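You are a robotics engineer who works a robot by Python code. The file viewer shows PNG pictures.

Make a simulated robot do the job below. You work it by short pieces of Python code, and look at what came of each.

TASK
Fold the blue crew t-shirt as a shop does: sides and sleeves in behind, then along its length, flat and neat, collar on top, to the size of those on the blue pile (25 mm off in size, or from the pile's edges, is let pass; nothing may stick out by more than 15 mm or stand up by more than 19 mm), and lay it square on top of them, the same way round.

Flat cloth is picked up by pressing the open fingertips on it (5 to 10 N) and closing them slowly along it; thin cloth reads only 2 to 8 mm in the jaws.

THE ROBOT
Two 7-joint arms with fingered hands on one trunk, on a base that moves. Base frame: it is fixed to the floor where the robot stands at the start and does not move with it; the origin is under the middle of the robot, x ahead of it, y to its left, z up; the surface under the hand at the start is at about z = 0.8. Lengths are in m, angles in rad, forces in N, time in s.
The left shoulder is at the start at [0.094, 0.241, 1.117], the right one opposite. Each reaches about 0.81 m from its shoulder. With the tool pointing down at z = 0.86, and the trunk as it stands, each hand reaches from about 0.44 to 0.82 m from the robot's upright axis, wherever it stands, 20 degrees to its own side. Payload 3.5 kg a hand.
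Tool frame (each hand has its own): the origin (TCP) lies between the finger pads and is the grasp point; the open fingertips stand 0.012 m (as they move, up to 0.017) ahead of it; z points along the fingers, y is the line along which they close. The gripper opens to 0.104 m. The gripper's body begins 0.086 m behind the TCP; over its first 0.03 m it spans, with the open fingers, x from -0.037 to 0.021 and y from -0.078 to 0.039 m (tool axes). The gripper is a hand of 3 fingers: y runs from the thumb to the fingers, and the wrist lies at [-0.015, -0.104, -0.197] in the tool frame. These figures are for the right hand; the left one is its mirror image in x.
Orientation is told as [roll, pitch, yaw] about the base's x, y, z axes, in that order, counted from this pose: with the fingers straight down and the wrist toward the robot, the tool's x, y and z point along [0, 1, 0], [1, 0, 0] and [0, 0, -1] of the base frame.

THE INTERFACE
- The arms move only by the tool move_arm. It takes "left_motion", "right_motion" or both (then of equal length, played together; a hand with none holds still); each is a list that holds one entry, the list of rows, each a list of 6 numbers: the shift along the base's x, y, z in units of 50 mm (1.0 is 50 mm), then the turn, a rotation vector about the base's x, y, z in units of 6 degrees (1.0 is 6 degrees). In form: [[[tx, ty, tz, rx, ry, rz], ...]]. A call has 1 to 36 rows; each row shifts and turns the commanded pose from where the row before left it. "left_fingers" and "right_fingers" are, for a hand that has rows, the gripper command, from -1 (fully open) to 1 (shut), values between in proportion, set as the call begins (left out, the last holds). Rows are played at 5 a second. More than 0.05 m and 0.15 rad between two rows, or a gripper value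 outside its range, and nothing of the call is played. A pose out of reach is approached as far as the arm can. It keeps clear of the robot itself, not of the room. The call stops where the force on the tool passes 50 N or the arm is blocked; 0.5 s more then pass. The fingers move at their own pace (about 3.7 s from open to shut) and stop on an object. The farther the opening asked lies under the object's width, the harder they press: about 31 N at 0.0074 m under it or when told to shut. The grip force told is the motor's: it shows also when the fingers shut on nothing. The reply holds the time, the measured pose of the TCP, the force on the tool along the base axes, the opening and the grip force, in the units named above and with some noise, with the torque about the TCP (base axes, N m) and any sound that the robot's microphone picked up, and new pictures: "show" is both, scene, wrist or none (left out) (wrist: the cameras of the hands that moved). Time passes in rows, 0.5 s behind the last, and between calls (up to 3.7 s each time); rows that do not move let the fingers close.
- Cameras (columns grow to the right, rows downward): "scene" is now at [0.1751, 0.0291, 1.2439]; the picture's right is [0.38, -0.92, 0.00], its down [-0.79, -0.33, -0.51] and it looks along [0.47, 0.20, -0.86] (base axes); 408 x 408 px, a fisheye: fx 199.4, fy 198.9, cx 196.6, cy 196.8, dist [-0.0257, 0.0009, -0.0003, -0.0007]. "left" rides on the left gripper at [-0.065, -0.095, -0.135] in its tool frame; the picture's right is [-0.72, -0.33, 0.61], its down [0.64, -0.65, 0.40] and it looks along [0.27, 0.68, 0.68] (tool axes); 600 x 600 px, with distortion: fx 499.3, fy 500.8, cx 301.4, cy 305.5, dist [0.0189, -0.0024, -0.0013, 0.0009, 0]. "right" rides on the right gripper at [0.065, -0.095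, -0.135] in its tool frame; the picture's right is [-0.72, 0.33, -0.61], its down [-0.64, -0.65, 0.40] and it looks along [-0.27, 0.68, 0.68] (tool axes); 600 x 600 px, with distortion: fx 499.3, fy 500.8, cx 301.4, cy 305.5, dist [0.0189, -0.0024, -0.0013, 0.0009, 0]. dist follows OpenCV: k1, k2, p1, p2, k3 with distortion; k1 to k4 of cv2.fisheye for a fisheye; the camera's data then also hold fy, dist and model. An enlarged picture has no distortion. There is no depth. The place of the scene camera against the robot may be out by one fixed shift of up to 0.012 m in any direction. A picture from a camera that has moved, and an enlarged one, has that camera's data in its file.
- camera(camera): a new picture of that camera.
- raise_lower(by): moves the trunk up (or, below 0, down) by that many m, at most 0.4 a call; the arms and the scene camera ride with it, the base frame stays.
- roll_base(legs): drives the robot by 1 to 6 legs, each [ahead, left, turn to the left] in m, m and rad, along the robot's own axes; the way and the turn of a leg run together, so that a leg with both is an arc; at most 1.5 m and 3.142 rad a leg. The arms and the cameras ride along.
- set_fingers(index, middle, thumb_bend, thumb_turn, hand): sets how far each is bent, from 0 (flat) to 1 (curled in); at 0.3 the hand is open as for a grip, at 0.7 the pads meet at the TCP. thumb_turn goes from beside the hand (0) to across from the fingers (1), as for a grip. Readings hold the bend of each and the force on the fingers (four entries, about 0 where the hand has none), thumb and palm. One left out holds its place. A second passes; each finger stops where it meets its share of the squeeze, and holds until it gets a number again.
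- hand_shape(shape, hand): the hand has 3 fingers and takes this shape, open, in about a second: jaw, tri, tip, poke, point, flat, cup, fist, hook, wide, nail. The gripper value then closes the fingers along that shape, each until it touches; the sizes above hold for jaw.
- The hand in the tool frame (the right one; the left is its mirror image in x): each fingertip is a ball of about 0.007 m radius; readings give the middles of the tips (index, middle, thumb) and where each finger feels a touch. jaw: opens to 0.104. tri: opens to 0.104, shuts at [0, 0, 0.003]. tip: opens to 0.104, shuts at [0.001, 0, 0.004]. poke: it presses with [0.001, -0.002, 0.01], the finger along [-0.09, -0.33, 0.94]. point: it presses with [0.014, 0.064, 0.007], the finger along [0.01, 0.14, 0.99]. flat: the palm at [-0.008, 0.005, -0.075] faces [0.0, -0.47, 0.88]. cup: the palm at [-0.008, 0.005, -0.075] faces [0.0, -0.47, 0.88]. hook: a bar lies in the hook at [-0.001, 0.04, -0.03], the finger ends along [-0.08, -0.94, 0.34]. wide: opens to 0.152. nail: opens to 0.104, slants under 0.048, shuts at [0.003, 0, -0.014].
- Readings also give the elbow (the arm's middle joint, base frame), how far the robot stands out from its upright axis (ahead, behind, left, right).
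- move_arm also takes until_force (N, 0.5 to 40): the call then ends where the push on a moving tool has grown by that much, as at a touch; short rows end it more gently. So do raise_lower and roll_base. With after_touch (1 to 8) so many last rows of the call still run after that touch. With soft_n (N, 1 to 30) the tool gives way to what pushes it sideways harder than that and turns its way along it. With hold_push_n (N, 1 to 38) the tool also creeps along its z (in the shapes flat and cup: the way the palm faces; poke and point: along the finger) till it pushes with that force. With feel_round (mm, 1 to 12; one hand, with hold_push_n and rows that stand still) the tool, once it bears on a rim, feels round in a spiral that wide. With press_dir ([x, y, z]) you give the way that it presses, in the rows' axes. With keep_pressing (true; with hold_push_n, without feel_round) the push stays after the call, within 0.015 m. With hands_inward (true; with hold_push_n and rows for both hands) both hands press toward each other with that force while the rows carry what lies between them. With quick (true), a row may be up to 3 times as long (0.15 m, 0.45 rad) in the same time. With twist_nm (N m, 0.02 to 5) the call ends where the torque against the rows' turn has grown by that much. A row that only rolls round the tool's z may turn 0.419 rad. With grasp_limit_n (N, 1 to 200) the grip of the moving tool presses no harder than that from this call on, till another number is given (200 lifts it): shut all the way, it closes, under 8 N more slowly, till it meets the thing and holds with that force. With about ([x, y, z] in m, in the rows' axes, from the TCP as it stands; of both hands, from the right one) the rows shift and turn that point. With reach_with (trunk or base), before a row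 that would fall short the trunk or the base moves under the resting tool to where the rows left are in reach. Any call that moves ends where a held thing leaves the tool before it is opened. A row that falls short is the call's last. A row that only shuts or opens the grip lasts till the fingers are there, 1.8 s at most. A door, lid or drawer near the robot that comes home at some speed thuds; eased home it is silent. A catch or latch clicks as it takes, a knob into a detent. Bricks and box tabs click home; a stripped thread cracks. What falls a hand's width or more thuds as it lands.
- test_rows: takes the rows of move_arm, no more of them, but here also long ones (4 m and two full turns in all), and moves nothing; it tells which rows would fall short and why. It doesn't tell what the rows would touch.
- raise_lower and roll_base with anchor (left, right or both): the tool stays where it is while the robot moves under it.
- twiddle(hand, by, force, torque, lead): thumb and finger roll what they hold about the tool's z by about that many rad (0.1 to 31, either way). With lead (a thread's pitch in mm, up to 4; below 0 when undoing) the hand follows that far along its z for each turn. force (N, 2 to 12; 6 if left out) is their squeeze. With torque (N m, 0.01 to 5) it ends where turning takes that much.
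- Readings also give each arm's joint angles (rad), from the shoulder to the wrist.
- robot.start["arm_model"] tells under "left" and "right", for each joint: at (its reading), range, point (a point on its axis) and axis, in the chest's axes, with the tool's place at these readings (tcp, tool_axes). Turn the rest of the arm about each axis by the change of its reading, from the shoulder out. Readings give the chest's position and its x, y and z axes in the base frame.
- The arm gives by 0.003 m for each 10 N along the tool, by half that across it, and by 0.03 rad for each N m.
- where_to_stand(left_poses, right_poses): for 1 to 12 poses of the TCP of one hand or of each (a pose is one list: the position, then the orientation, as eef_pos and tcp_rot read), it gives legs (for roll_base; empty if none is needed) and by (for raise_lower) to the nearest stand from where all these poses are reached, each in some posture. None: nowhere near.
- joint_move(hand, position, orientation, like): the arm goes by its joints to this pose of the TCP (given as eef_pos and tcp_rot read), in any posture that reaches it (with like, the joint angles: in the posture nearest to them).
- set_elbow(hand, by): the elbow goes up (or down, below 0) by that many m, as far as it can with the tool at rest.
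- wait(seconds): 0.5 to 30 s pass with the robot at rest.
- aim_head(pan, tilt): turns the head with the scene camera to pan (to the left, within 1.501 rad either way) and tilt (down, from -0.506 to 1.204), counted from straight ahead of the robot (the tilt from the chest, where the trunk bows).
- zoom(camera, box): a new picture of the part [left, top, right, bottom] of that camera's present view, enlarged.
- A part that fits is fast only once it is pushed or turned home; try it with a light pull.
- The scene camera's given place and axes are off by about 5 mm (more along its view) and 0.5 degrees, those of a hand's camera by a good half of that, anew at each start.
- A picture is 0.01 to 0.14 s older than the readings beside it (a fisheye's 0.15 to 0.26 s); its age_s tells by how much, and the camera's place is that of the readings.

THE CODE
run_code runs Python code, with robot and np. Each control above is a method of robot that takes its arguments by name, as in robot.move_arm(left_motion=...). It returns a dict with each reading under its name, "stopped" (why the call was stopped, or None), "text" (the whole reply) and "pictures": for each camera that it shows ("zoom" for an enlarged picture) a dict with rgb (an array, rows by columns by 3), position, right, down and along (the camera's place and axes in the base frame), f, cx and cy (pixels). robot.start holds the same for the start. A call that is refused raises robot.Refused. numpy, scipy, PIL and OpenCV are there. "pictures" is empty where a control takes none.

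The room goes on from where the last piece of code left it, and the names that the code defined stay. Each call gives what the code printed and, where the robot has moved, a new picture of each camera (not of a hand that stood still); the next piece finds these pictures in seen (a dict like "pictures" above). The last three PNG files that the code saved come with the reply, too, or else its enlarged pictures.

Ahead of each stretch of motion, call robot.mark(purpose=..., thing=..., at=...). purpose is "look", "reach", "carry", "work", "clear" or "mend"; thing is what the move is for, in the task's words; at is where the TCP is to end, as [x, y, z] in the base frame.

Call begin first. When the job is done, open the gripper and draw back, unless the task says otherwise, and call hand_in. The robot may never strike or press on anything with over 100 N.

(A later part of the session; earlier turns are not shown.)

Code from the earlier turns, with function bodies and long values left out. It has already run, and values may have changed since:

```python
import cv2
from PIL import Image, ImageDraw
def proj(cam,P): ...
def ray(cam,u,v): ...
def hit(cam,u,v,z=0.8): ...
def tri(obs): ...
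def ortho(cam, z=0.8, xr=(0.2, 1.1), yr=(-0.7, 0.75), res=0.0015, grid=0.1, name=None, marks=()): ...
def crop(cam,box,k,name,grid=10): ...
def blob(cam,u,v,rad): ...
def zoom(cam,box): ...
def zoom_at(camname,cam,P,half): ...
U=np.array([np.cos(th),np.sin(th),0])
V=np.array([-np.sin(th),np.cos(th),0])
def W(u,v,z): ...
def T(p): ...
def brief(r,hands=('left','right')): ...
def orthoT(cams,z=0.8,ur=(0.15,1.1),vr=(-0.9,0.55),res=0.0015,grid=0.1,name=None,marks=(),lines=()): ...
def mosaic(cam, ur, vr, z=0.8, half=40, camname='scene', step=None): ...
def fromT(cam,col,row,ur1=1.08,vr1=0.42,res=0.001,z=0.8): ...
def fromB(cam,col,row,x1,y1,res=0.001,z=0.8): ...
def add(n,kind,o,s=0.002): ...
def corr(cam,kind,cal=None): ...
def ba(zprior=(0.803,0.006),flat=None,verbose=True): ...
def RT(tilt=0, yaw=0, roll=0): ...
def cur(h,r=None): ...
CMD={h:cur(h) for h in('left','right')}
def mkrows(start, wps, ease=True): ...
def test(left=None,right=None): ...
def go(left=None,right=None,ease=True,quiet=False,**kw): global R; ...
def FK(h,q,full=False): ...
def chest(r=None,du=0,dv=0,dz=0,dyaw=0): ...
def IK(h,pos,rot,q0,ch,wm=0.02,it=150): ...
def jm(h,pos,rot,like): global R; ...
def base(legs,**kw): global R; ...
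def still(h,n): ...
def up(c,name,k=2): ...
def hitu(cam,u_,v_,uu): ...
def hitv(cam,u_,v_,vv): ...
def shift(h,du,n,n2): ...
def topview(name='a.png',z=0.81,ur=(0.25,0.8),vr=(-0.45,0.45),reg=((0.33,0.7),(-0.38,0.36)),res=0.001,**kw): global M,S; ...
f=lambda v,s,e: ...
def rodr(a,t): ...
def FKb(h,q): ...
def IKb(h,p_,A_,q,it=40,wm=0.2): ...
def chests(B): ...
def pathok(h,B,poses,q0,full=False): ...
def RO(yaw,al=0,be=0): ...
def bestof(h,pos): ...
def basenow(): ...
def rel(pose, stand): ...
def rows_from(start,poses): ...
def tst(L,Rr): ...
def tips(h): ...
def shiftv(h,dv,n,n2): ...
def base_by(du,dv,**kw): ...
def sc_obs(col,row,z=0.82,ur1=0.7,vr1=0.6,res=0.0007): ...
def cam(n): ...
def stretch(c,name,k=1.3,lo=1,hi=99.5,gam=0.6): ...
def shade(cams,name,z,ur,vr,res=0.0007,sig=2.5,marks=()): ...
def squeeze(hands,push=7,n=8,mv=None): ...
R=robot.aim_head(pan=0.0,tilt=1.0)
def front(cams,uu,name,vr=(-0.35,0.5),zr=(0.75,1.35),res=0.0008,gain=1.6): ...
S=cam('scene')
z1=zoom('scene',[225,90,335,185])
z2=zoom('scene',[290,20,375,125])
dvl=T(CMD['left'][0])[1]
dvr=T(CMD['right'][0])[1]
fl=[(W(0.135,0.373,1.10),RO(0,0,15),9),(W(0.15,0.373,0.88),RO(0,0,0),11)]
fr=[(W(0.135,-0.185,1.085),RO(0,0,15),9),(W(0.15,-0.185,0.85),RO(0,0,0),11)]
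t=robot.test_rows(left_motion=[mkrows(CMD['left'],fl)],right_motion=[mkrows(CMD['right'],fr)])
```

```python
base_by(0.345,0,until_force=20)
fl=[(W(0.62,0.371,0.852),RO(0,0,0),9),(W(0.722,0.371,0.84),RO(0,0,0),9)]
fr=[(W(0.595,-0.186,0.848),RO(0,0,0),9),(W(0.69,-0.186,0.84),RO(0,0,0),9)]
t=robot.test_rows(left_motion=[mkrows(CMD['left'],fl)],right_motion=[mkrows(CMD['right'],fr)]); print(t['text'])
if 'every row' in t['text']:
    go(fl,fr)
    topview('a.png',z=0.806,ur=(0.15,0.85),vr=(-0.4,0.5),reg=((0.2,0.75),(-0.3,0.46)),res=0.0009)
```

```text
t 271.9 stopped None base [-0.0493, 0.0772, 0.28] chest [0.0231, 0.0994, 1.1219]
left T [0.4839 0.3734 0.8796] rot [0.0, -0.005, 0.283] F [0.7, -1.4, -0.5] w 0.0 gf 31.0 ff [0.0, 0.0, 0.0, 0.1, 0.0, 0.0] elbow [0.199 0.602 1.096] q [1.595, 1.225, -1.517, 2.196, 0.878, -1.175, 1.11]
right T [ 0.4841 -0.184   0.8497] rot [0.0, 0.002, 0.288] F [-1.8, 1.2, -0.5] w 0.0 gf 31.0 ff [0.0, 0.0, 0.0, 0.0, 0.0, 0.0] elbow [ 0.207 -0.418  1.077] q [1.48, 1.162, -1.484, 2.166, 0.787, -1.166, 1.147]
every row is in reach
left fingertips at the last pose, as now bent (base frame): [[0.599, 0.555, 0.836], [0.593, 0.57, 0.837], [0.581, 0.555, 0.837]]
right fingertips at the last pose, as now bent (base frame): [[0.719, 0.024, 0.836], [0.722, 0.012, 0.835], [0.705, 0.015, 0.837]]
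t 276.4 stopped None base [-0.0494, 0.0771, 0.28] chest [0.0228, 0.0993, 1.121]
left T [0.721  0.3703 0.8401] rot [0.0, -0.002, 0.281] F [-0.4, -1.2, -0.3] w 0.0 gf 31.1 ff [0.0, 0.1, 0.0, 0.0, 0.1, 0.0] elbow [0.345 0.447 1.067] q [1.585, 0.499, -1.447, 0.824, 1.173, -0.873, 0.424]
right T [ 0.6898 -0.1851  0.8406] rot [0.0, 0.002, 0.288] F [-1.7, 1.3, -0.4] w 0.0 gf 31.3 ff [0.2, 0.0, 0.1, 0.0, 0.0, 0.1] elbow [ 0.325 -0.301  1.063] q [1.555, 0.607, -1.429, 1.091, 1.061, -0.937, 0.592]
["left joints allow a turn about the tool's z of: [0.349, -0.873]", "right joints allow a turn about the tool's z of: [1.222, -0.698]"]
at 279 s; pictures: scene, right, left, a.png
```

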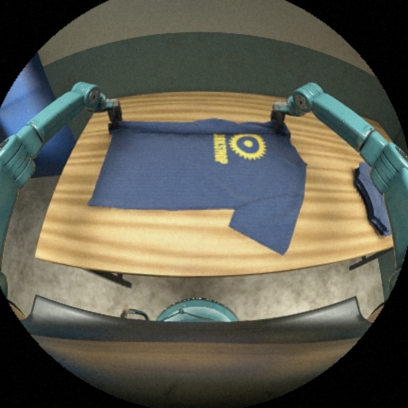

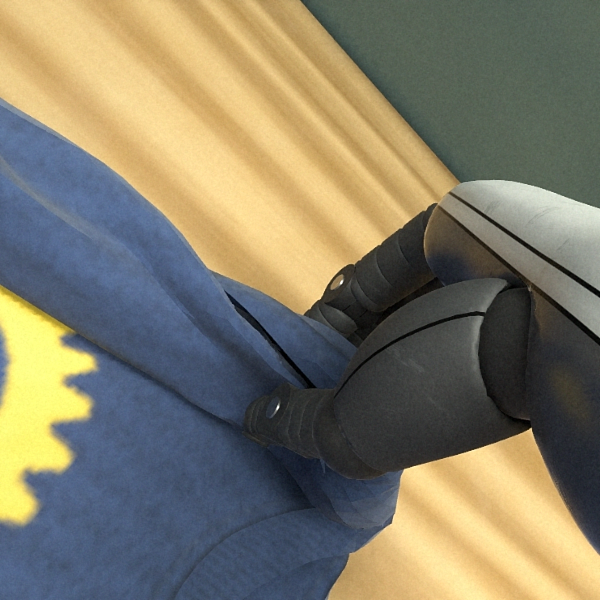

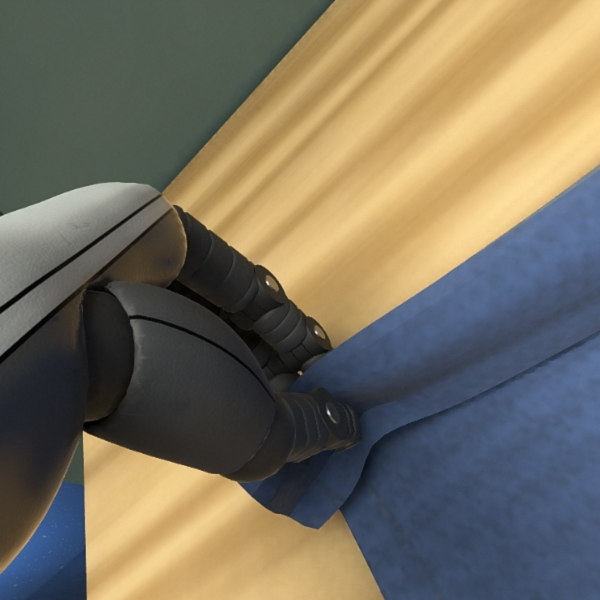

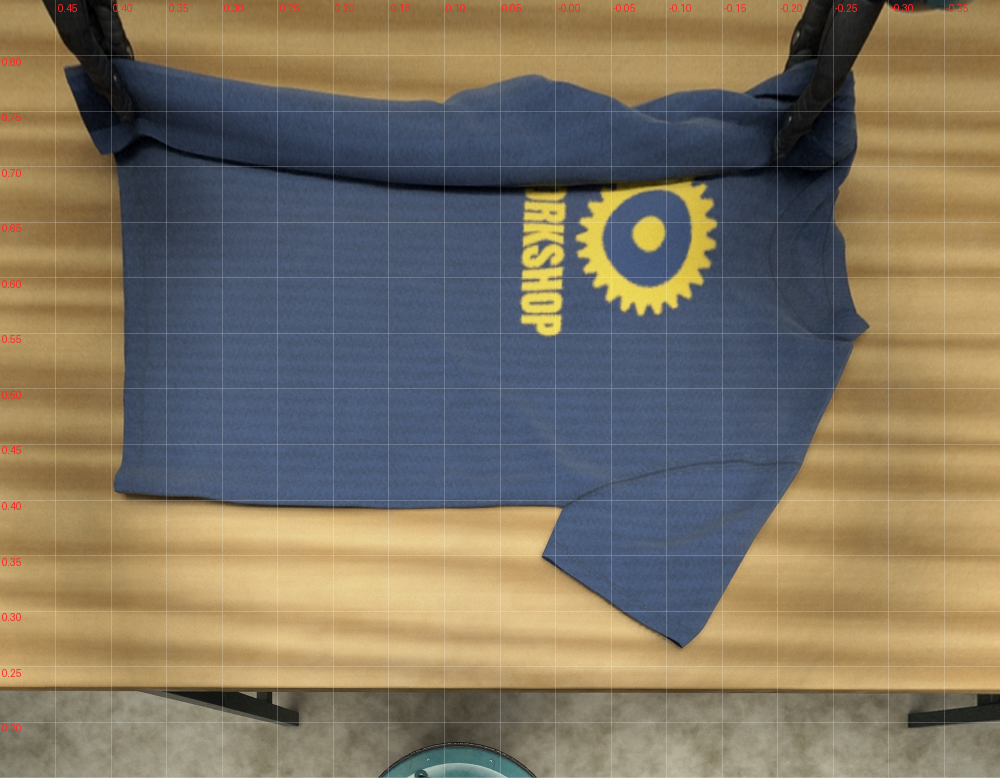

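```python
robot.mark(purpose='mend',thing='blue t-shirt, near fold line',at=list(W(0.513,0.363,0.814)))
fl=[(W(0.721,0.370,0.843),RO(0),8),(W(0.715,0.372,0.915),RO(0),6)]
fr=[(W(0.69,-0.186,0.845),RO(0),8),(W(0.685,-0.19,0.925),RO(0),6)]
go(fl,fr,left_fingers=0.0,right_fingers=0.0,quiet=True)
fl=[(W(0.54,0.365,0.89),RO(0),9),(W(0.513,0.363,0.835),RO(0),6)]
fr=[(W(0.52,-0.208,0.895),RO(0),9),(W(0.491,-0.21,0.835),RO(0),6)]
go(fl,fr)
topview('a.png',z=0.806,ur=(0.15,0.85),vr=(-0.4,0.5),reg=((0.2,0.75),(-0.3,0.46)),res=0.0009,marks=tips('left')+tips('right'))
```

```text
t 287.3 stopped None base [-0.0494, 0.0771, 0.28] chest [0.0223, 0.0991, 1.1223]
left T [0.5119 0.3633 0.8347] rot [0.002, -0.002, 0.283] F [-0.7, 0.6, 0.5] w 0.051 gf 0.0 ff [0.1, 0.0, 0.0, 0.1, 0.1, 0.1] elbow [0.226 0.586 1.076] q [1.506, 1.112, -1.548, 2.046, 0.778, -1.096, 1.134]
right T [ 0.4895 -0.2099  0.8351] rot [0.0, 0.002, 0.288] F [0.6, -0.8, 0.9] w 0.0518 gf 0.1 ff [0.0, 0.0, 0.0, 0.0, 0.0, 0.0] elbow [ 0.194 -0.424  1.076] q [1.433, 1.208, -1.477, 2.107, 0.785, -1.075, 1.082]
["left joints allow a turn about the tool's z of: [3.491, -2.094]", "right joints allow a turn about the tool's z of: [2.094, -3.665]"]
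at 287 s; pictures: scene, right, left, a.png
```

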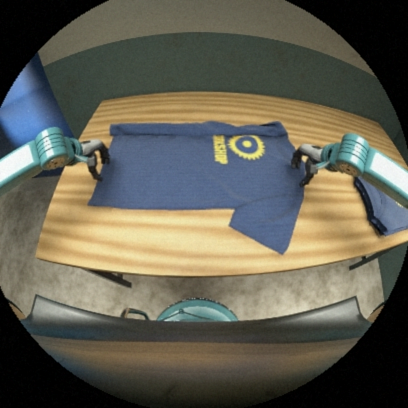

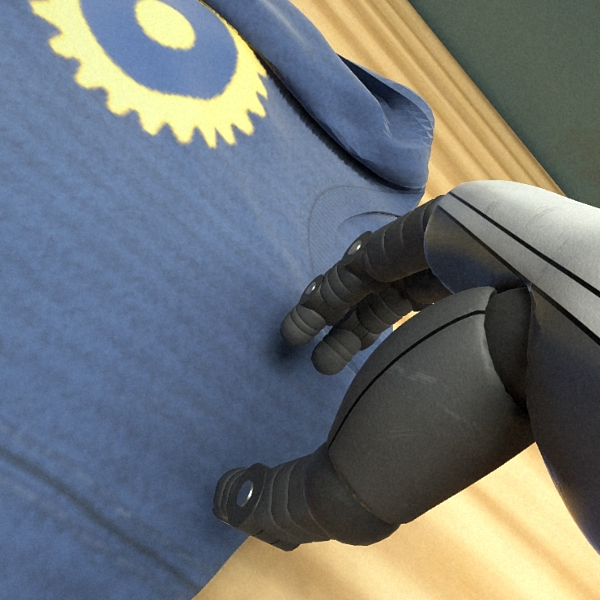

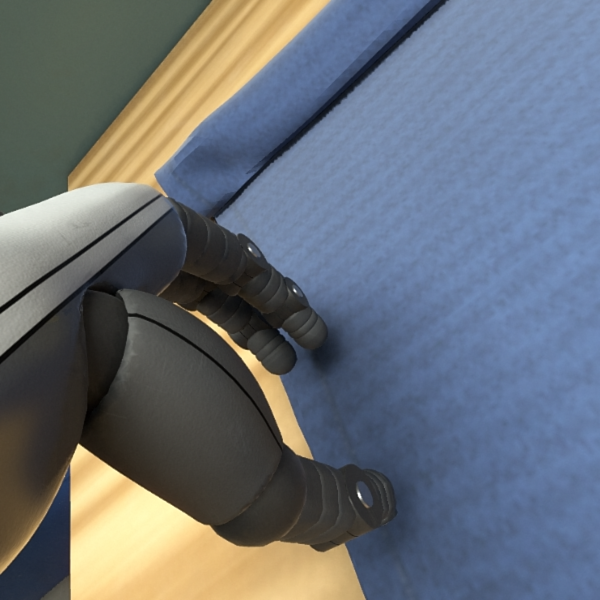

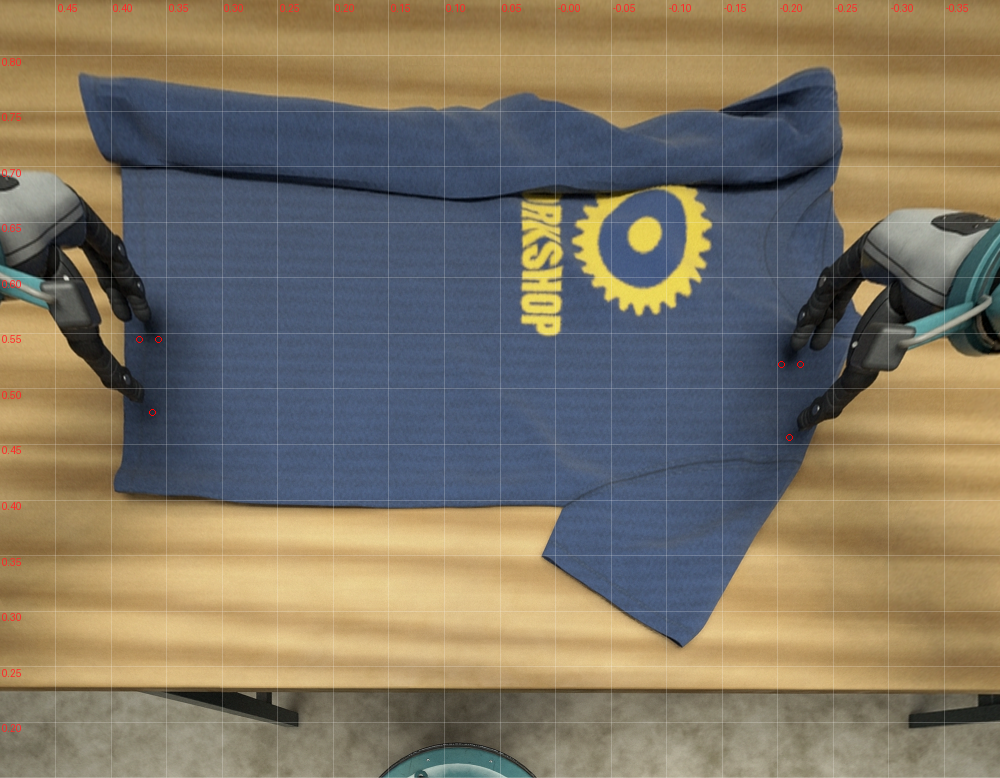

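```python
go([(W(0.511,0.363,0.825),RO(0),2)],[(W(0.491,-0.21,0.825),RO(0),2)],quiet=True)
go(still('left',8),still('right',8),hold_push_n=8)
squeeze(['left','right'],push=8,n=9)
ok=all(R[h+'_grasp_force']>20 for h in('left','right'))
if ok:
    robot.mark(purpose='mend',thing='blue t-shirt, hang it from the fold line',at=list(W(0.50,0.37,1.33)))
    fl=[(W(0.514,0.365,0.835),RO(0),3),(W(0.55,0.369,0.93),RO(0,0,4),7)]
    fr=[(W(0.496,-0.212,0.835),RO(0),3),(W(0.54,-0.217,0.93),RO(0,0,4),7)]
    go(fl,fr)
    zb=zoom('scene',[40,50,360,280]); up(zb,'b.png')
```

```text
t 290.3 stopped None base [-0.0494, 0.0772, 0.28] chest [0.0213, 0.0989, 1.1224]
left T [0.511  0.3629 0.8133] rot [0.0, -0.009, 0.283] F [-1.2, 0.4, 8.7] w 0.0517 gf 0.0 ff [0.0, 0.0, 0.0, 0.0, 0.0, 0.0] elbow [0.227 0.584 1.071] q [1.489, 1.098, -1.602, 2.025, 0.712, -1.047, 1.18]
right T [ 0.4904 -0.2092  0.8136] rot [0.0, -0.004, 0.29] F [-1.0, -1.2, 7.2] w 0.0526 gf 0.0 ff [0.0, 0.0, 0.0, 0.1, 0.0, 0.0] elbow [ 0.197 -0.421  1.07 ] q [1.415, 1.19, -1.531, 2.077, 0.723, -1.025, 1.121]
["left joints allow a turn about the tool's z of: [3.491, -2.269]", "right joints allow a turn about the tool's z of: [2.094, -3.491]"]
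t 294.6 stopped None base [-0.0494, 0.0771, 0.28] chest [0.0212, 0.0989, 1.1224]
left T [0.5108 0.3626 0.8141] rot [-0.002, -0.007, 0.281] F [0.1, -0.3, 8.1] w 0.0 gf 30.9 ff [0.0, 0.0, 0.1, 0.0, 0.0, 0.0] elbow [0.227 0.584 1.071] q [1.489, 1.1, -1.6, 2.025, 0.717, -1.047, 1.176]
right T [ 0.4908 -0.2086  0.8143] rot [0.002, -0.004, 0.29] F [-1.1, 0.2, 8.8] w 0.0 gf 30.7 ff [0.0, 0.0, 0.1, 0.0, 0.0, 0.1] elbow [ 0.197 -0.421  1.07 ] q [1.415, 1.189, -1.529, 2.077, 0.724, -1.026, 1.119]
["left joints allow a turn about the tool's z of: [3.491, -2.269]", "right joints allow a turn about the tool's z of: [2.094, -3.491]"]
left [[-0.007, 0.0037, 0.0036], [0.0115, 0.0036, 0.0039], [-0.0003, -0.0114, 0.0043]]
right [[0.0056, 0.0021, 0.0041], [-0.0112, 0.003, 0.0046], [0.0, -0.0122, 0.0042]]
t 297.1 stopped None base [-0.0494, 0.0772, 0.28] chest [0.0222, 0.0992, 1.1229]
left T [0.5493 0.3697 0.9255] rot [-0.002, -0.066, 0.288] F [-0.2, -0.8, -1.1] w 0.0 gf 31.4 ff [0.0, 0.1, 0.0, 0.0, 0.0, 0.0] elbow [0.235 0.583 1.108] q [1.696, 1.093, -1.485, 1.981, 0.958, -1.173, 1.009]
right T [ 0.5395 -0.2175  0.9256] rot [0.002, -0.063, 0.281] F [0.1, 0.3, -0.5] w 0.0 gf 30.8 ff [0.0, 0.0, 0.0, 0.1, 0.0, 0.1] elbow [ 0.213 -0.416  1.099] q [1.604, 1.154, -1.374, 1.991, 0.976, -1.169, 0.925]
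["left joints allow a turn about the tool's z of: [3.316, -2.443]", "right joints allow a turn about the tool's z of: [2.443, -3.316]"]
at 297 s; pictures: scene, right, left, b.png
```

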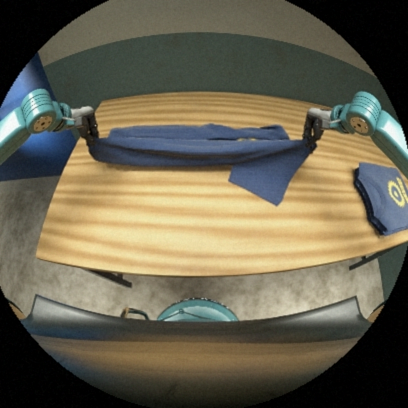

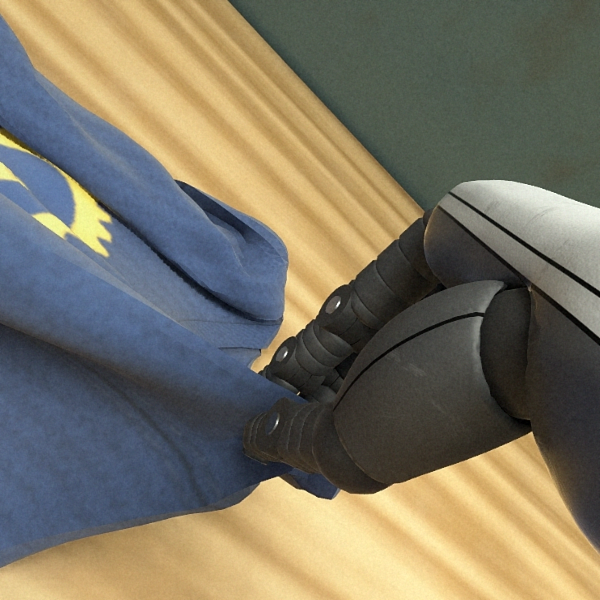

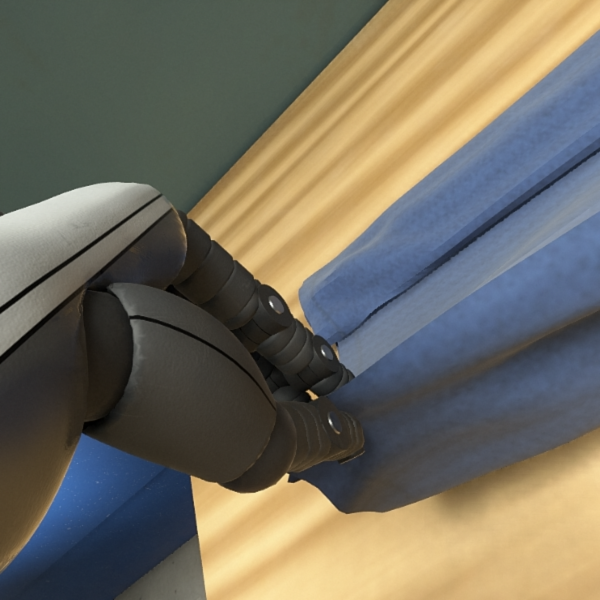

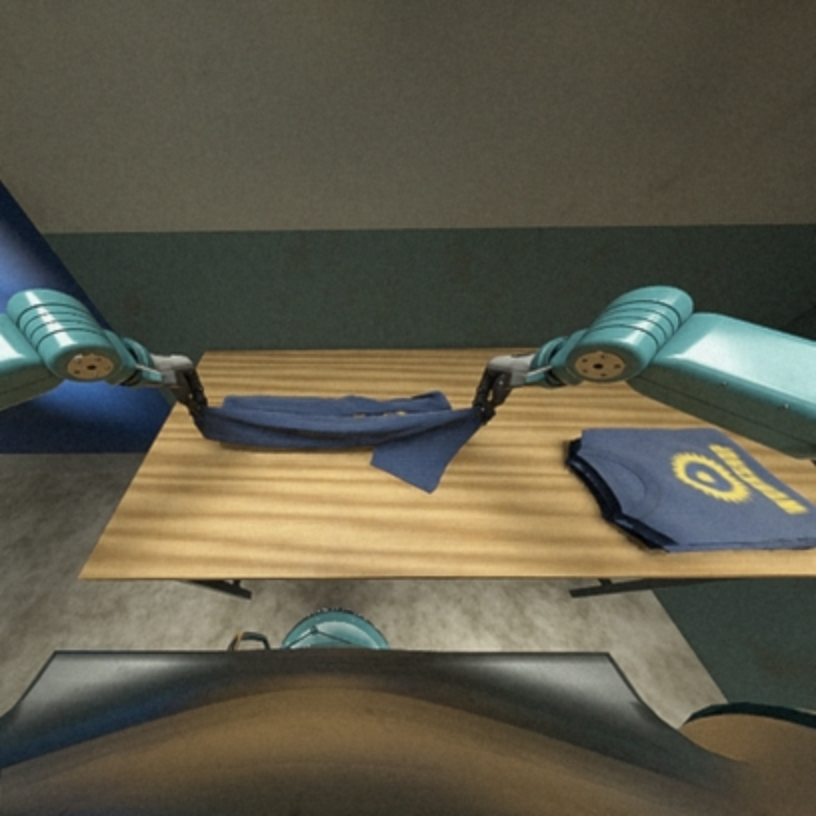

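```python
import inspect
print(R['text'])
print({h:(T(CMD[h][0])) for h in CMD})
print(basenow())
```

```text
t: 297.1
left_eef_pos: [0.4235, 0.509, 0.9255]
left_tcp_rot: [-0.002, -0.066, 0.288]
left_ft_force: [-0.2, -0.8, -1.1]
left_torque: [0.02, -0.13, 0.01]
left_grip_width: 0.0
left_grasp_force: 31.4
left_shape: jaw
left_bend: [0.69, 0.71, 0.69, 1.0]
left_finger forces: [0.0, 0.1, 0.0, 0.0, 0.0, 0.0]
left_fingertips: [[-0.007, 0.0037, 0.0036], [0.0115, 0.0036, 0.0039], [-0.0003, -0.0114, 0.0043]]
left_joint angles: [1.696, 1.093, -1.485, 1.981, 0.958, -1.173, 1.009]
left_elbow: [0.062, 0.626, 1.108]
right_eef_pos: [0.5789, -0.0573, 0.9256]
right_tcp_rot: [0.002, -0.063, 0.281]
right_ft_force: [0.1, 0.3, -0.5]
right_torque: [0.02, -0.01, 0.03]
right_grip_width: 0.0
right_grasp_force: 30.8
right_shape: jaw
right_bend: [0.7, 0.71, 0.68, 1.0]
right_finger forces: [0.0, 0.0, 0.0, 0.1, 0.0, 0.1]
right_fingertips: [[0.0056, 0.0021, 0.0041], [-0.0116, 0.0045, 0.0043], [0.0, -0.0122, 0.0042]]
right_joint angles: [1.604, 1.154, -1.374, 1.991, 0.976, -1.169, 0.925]
right_elbow: [0.321, -0.34, 1.099]
left joints allow a turn about the tool's z of: [3.316, -2.443]
right joints allow a turn about the tool's z of: [2.443, -3.316]
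trunk travel left (down, up): [-0.216, 0.538]
robot x, y, heading: [-0.0494, 0.0772, 0.28]
stands out: [0.61, 0.24, 0.56, 0.57]
chest position: [0.0222, 0.0992, 1.1229]
chest axes: [[0.9409, 0.2706, -0.2036], [-0.2764, 0.9611, -0.0001], [0.1957, 0.0563, 0.9791]]
head pan, tilt: [0.0, 0.998]
{'left': array([0.55 , 0.369, 0.93 ]), 'right': array([ 0.54 , -0.217,  0.93 ])}
(array([-0.04891748,  0.07874753,  0.        ]), np.float64(0.2800303076446814))
at 297 s; pictures: none, as the robot has not moved
```

```python
S=cam('scene'); up(S,'s.png',2)
L=cam('left'); Rr=cam('right')
from PIL import Image
Image.fromarray(np.hstack([L['rgb'],Rr['rgb']])).save('lr.png')
topview('a.png',z=0.81,ur=(0.2,0.9),vr=(-0.6,0.6),reg=((0.33,0.8),(-0.38,0.45)),res=0.0012)
```

```text
at 298 s; pictures: s.png, lr.png, a.png
```

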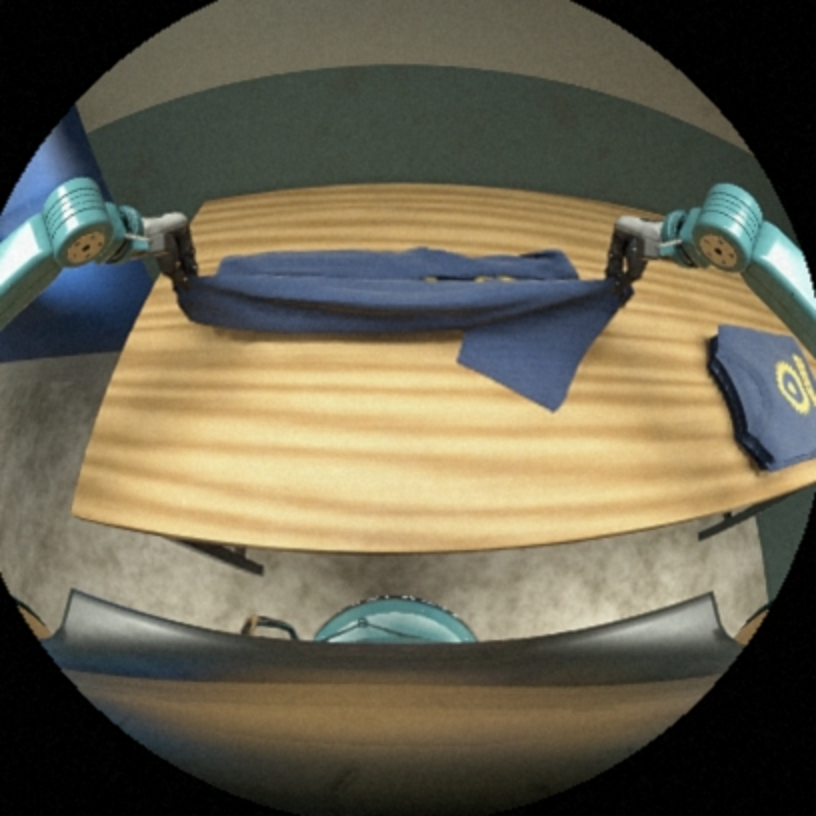

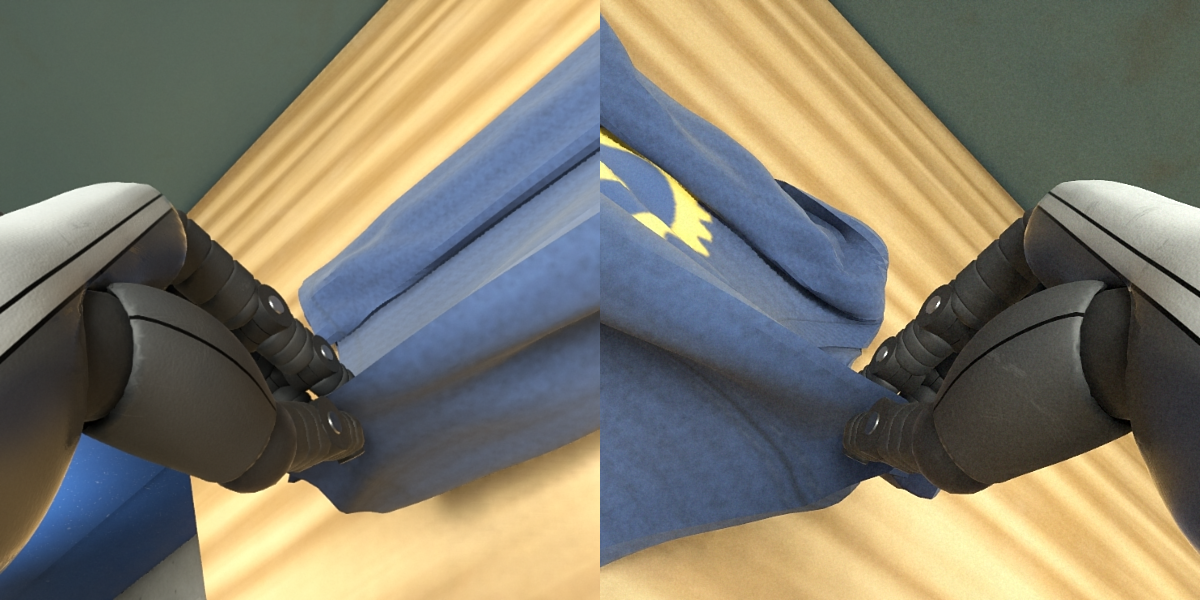

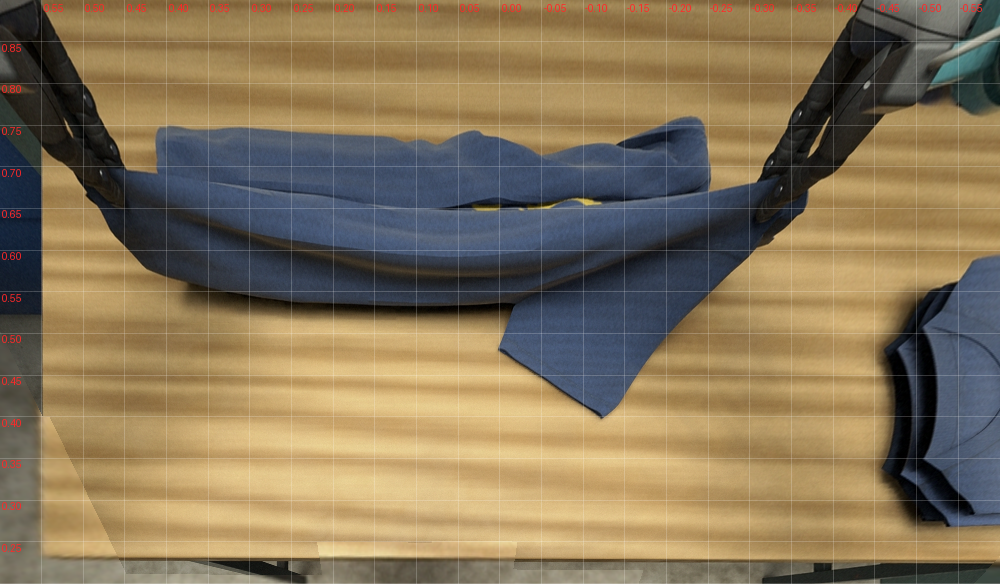

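```python
robot.mark(purpose='mend',thing='blue crew t-shirt',at=[float(x) for x in W(0.50,0.375,1.33)])
Lw=[(W(0.56,0.375,1.03),RO(0,0,10),6)]
Rw=[(W(0.56,-0.224,1.03),RO(0,0,10),6)]
go(Lw+[(Lw[0][0],Lw[0][1],2)],Rw+[(Rw[0][0],Rw[0][1],2)])
print(T(R['left_ft_force']),T(R['right_ft_force']))
```

```text
t 299.5 stopped None base [-0.0494, 0.0771, 0.28] chest [0.0224, 0.0992, 1.1223]
left T [0.5599 0.3752 1.0254] rot [0.0, -0.171, 0.288] F [0.6, -1.3, -0.8] w 0.0 gf 30.9 ff [0.1, 0.0, 0.0, 0.0, 0.0, 0.0] elbow [0.233 0.584 1.134] q [1.836, 1.096, -1.356, 1.974, 1.065, -1.288, 0.922]
right T [ 0.5589 -0.2249  1.0257] rot [-0.005, -0.169, 0.283] F [0.1, 0.7, -1.6] w 0.0 gf 30.7 ff [0.1, 0.0, 0.1, 0.1, 0.1, 0.0] elbow [ 0.218 -0.415  1.128] q [1.787, 1.138, -1.297, 1.943, 1.087, -1.265, 0.831]
["left joints allow a turn about the tool's z of: [3.142, -2.618]", "right joints allow a turn about the tool's z of: [2.793, -2.269]"]
[ 0.21101645 -1.4161469  -0.8       ] [ 0.29244723  0.64379703 -1.6       ]
at 300 s; pictures: scene, right, left
```

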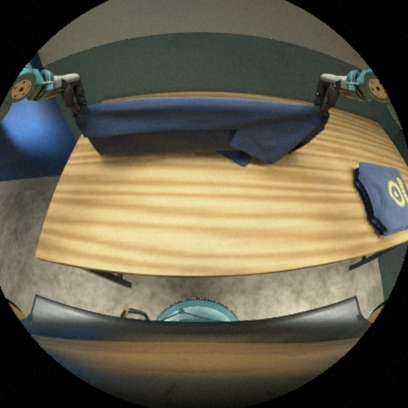

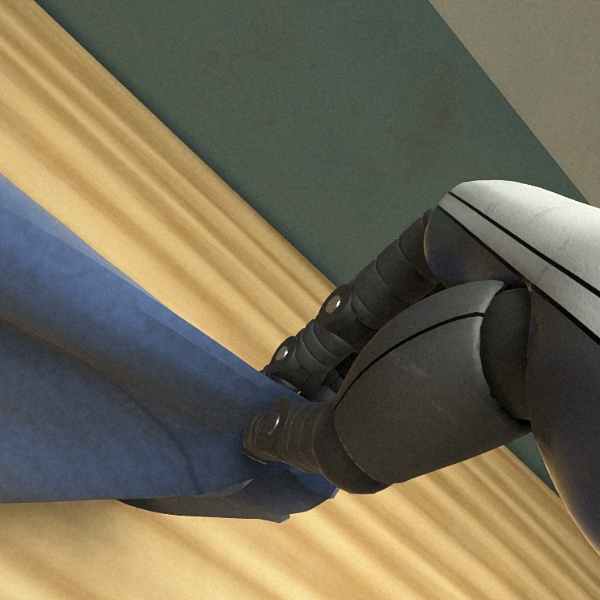

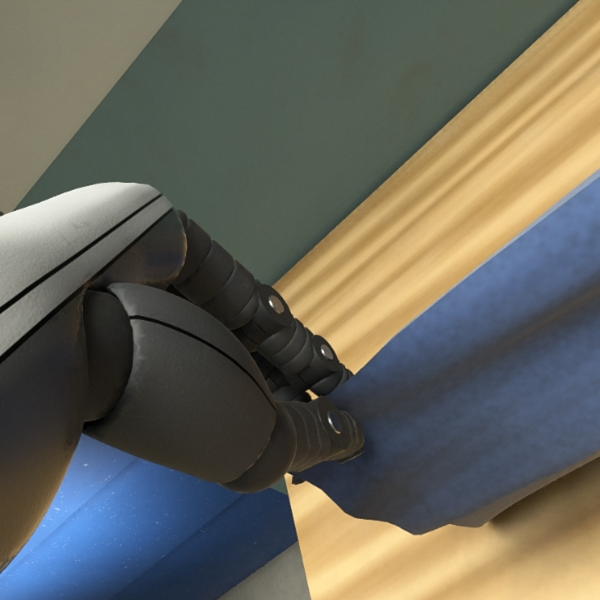

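```python
Lw=[(W(0.50,0.378,1.335),RO(0,0,25),12)]
Rw=[(W(0.50,-0.227,1.335),RO(0,0,25),12)]
print(tst([w[:2] for w in Lw],[w[:2] for w in Rw]))
go(Lw+[(Lw[0][0],Lw[0][1],3)],Rw+[(Rw[0][0],Rw[0][1],3)])
print(T(R['left_ft_force']),T(R['right_ft_force']))
S=cam('scene'); up(S,'s.png',2)
```

```text
every row is in reach
t 303.6 stopped None base [-0.0494, 0.0771, 0.28] chest [0.0228, 0.0993, 1.1215]
left T [0.4995 0.3784 1.3302] rot [0.005, -0.429, 0.29] F [-0.1, -2.4, -1.3] w 0.0 gf 30.8 ff [0.0, 0.0, 0.1, 0.1, 0.0, 0.0] elbow [0.233 0.547 1.251] q [2.412, 0.892, -1.129, 1.656, 1.297, -1.688, 0.689]
right T [ 0.4994 -0.2273  1.3302] rot [0.005, -0.428, 0.281] F [-0.8, 2.0, -1.1] w 0.0 gf 31.1 ff [0.1, 0.0, 0.0, 0.1, 0.0, 0.0] elbow [ 0.229 -0.378  1.239] q [2.351, 0.92, -1.045, 1.623, 1.285, -1.695, 0.609]
["left joints allow a turn about the tool's z of: [1.745, -1.92]", "right joints allow a turn about the tool's z of: [1.92, -1.571]"]
[-0.76958063 -2.27546603 -1.3       ] [-0.20651082  2.14414395 -1.1       ]
at 304 s; pictures: scene, right, left, s.png
```

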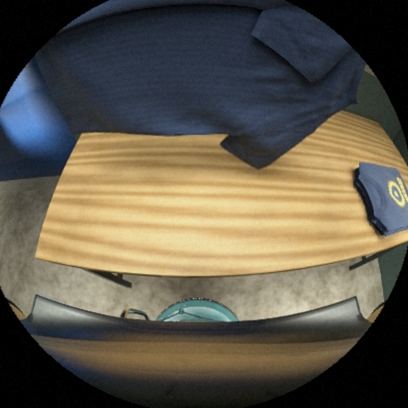

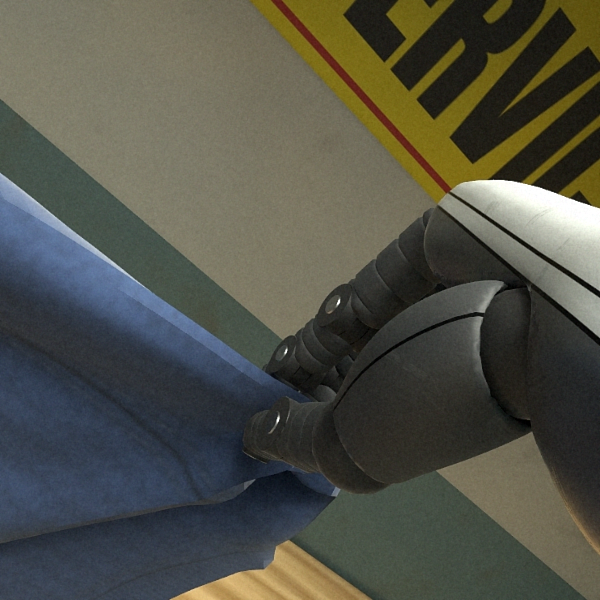

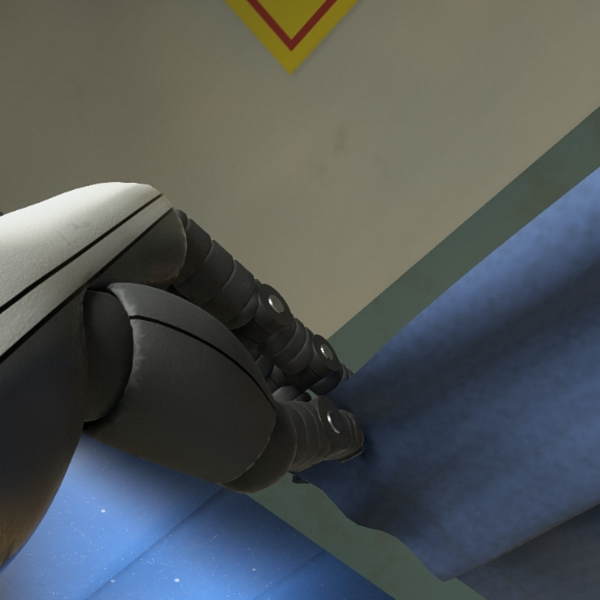

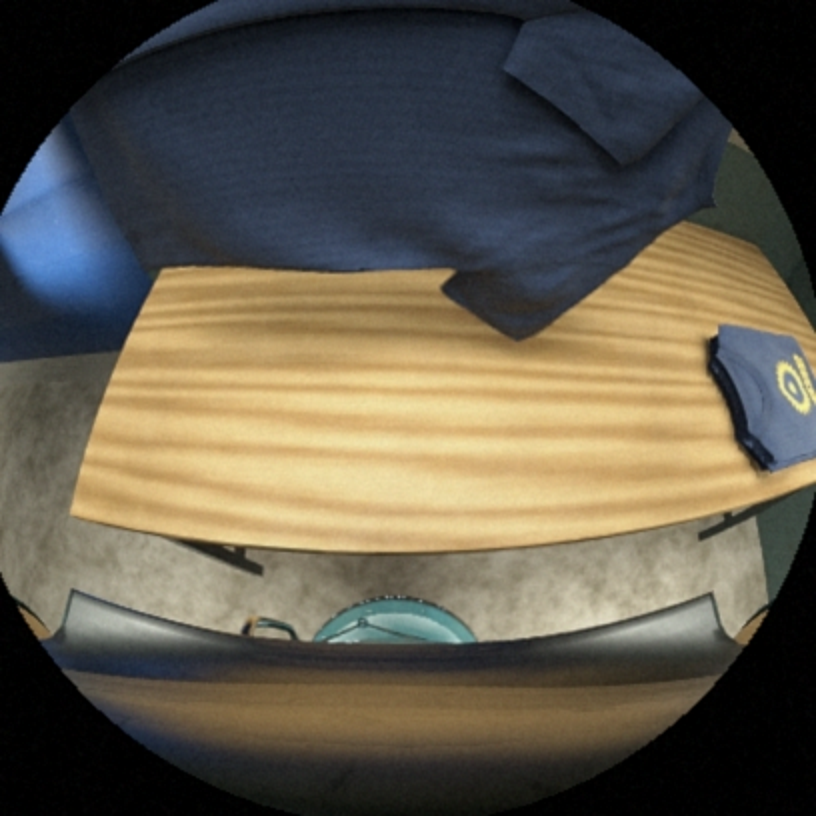

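```python
S=cam('scene')
front([corr(S,'scene')],0.49,'f.png',vr=(-0.35,0.5),zr=(0.75,1.38))
```

```text
at 305 s; pictures: f.png
```

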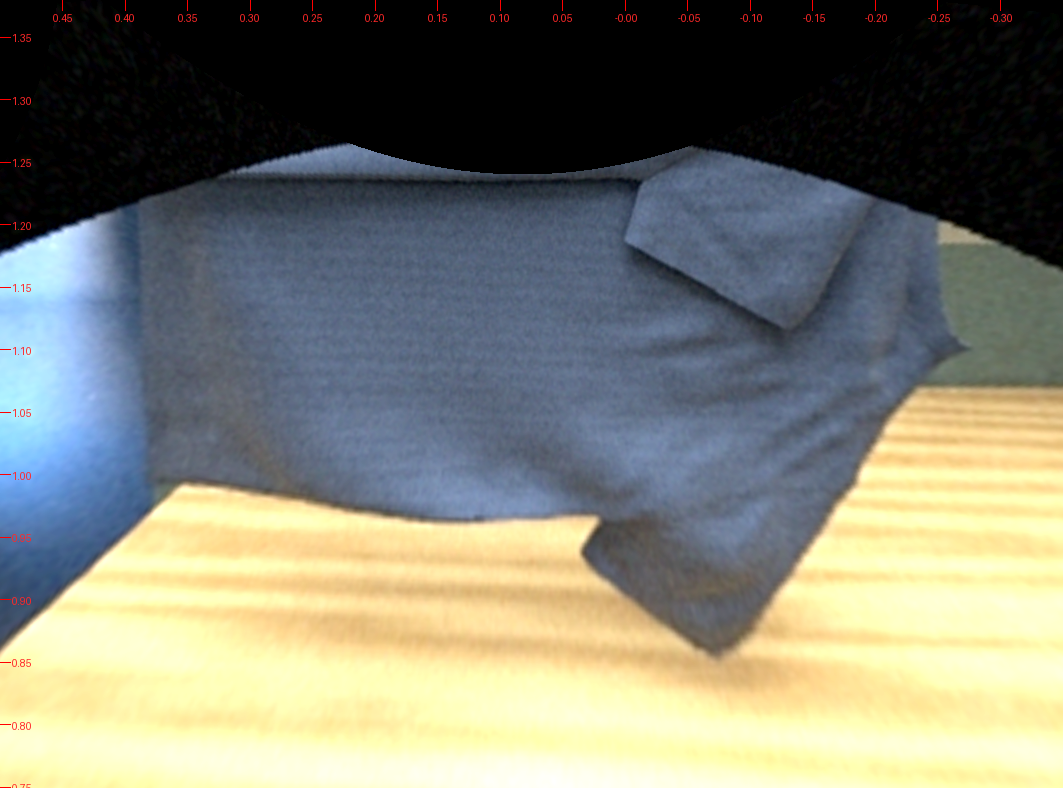

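```python
robot.mark(purpose='mend',thing='blue crew t-shirt',at=[float(x) for x in W(0.16,0.378,0.85)])
base_by(-0.35,0,square=True)
b,hd=basenow(); print(T(b),np.degrees(hd), T(cur('left')[0]),T(cur('right')[0]))
print({h:(T(CMD[h][0])) for h in CMD})
```

```text
t 307.6 stopped None base [-0.3776, -0.02, 0.28] chest [-0.3078, 0.0021, 1.1215]
left T [0.1548 0.3785 1.3306] rot [0.005, -0.429, 0.292] F [-0.4, -3.2, -1.2] w 0.0 gf 30.7 ff [0.1, 0.0, 0.0, 0.0, 0.0, 0.1] elbow [-0.112  0.546  1.252] q [2.412, 0.89, -1.129, 1.655, 1.297, -1.688, 0.689]
right T [ 0.155  -0.2271  1.3304] rot [0.005, -0.428, 0.281] F [-0.2, 1.3, -1.0] w 0.0 gf 31.1 ff [0.1, 0.1, 0.0, 0.1, 0.1, 0.1] elbow [-0.114 -0.377  1.24 ] q [2.353, 0.92, -1.045, 1.623, 1.285, -1.696, 0.609]
[-0.36883834  0.08862493  0.        ] 16.129565331827724 [0.15484289 0.37845254 1.3306    ] [ 0.15498228 -0.2271277   1.3304    ]
{'left': array([0.15484289, 0.37845254, 1.3306    ]), 'right': array([ 0.15498228, -0.2271277 ,  1.3304    ])}
at 308 s; pictures: scene, right, left
```

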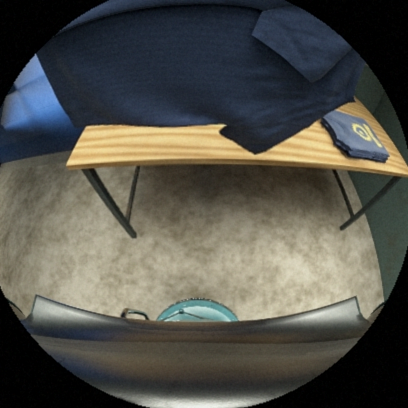

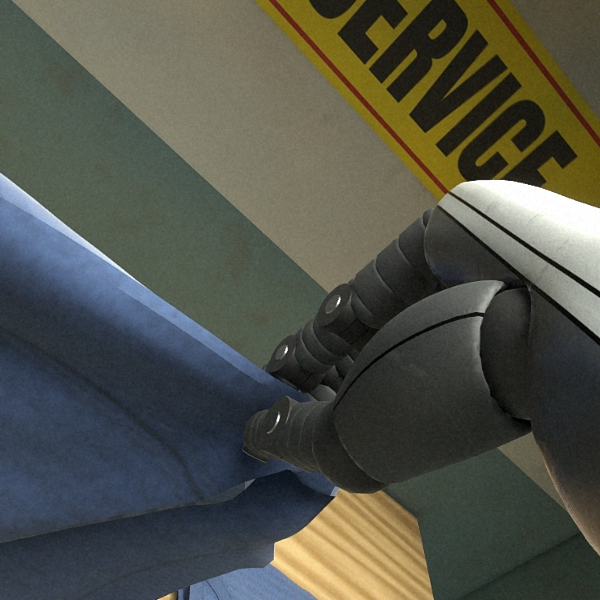

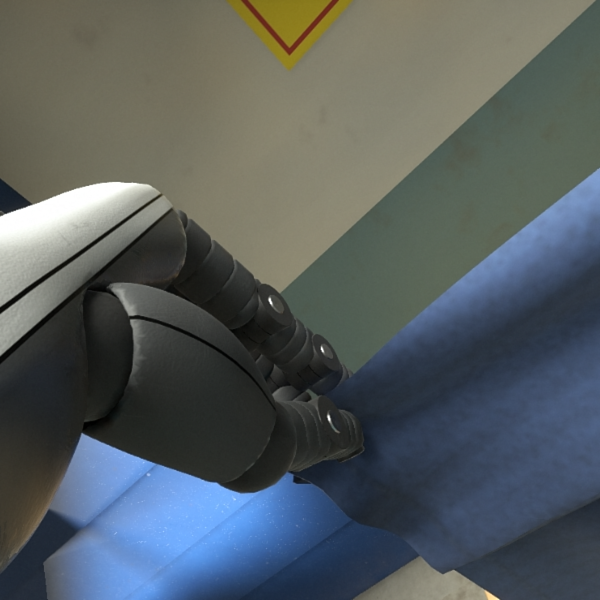

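```python
Lw=[(W(0.145,0.378,0.90),RO(0,0,4),16),(W(0.165,0.378,0.855),RO(0,0,0),4)]
Rw=[(W(0.145,-0.227,0.90),RO(0,0,4),16),(W(0.165,-0.227,0.855),RO(0,0,0),4)]
print(tst([w[:2] for w in Lw],[w[:2] for w in Rw]))
go(Lw,Rw)
print(T(R['left_ft_force']),T(R['right_ft_force']))
S=cam('scene'); up(S,'s.png',2)
```

```text
every row is in reach
t 314.9 stopped None base [-0.378, -0.0201, 0.28] chest [-0.3076, 0.0024, 1.1207]
left T [0.165  0.3784 0.8546] rot [0.0, 0.002, 0.286] F [0.2, -1.3, -0.3] w 0.0 gf 31.3 ff [0.0, 0.0, 0.0, 0.0, 0.0, 0.1] elbow [-0.132  0.594  1.086] q [1.555, 1.164, -1.532, 2.065, 0.853, -1.107, 1.075]
right T [ 0.1653 -0.2256  0.8547] rot [0.002, -0.002, 0.281] F [-0.1, 0.8, -0.6] w 0.0 gf 31.0 ff [0.0, 0.0, 0.0, 0.0, 0.0, 0.2] elbow [-0.149 -0.424  1.081] q [1.478, 1.211, -1.442, 2.037, 0.881, -1.072, 0.986]
["left joints allow a turn about the tool's z of: [3.491, -2.269]", "right joints allow a turn about the tool's z of: [2.269, -3.491]"]
[-0.17290566 -1.30388022 -0.3       ] [ 0.12855284  0.7959109  -0.6       ]
at 315 s; pictures: scene, right, left, s.png
```

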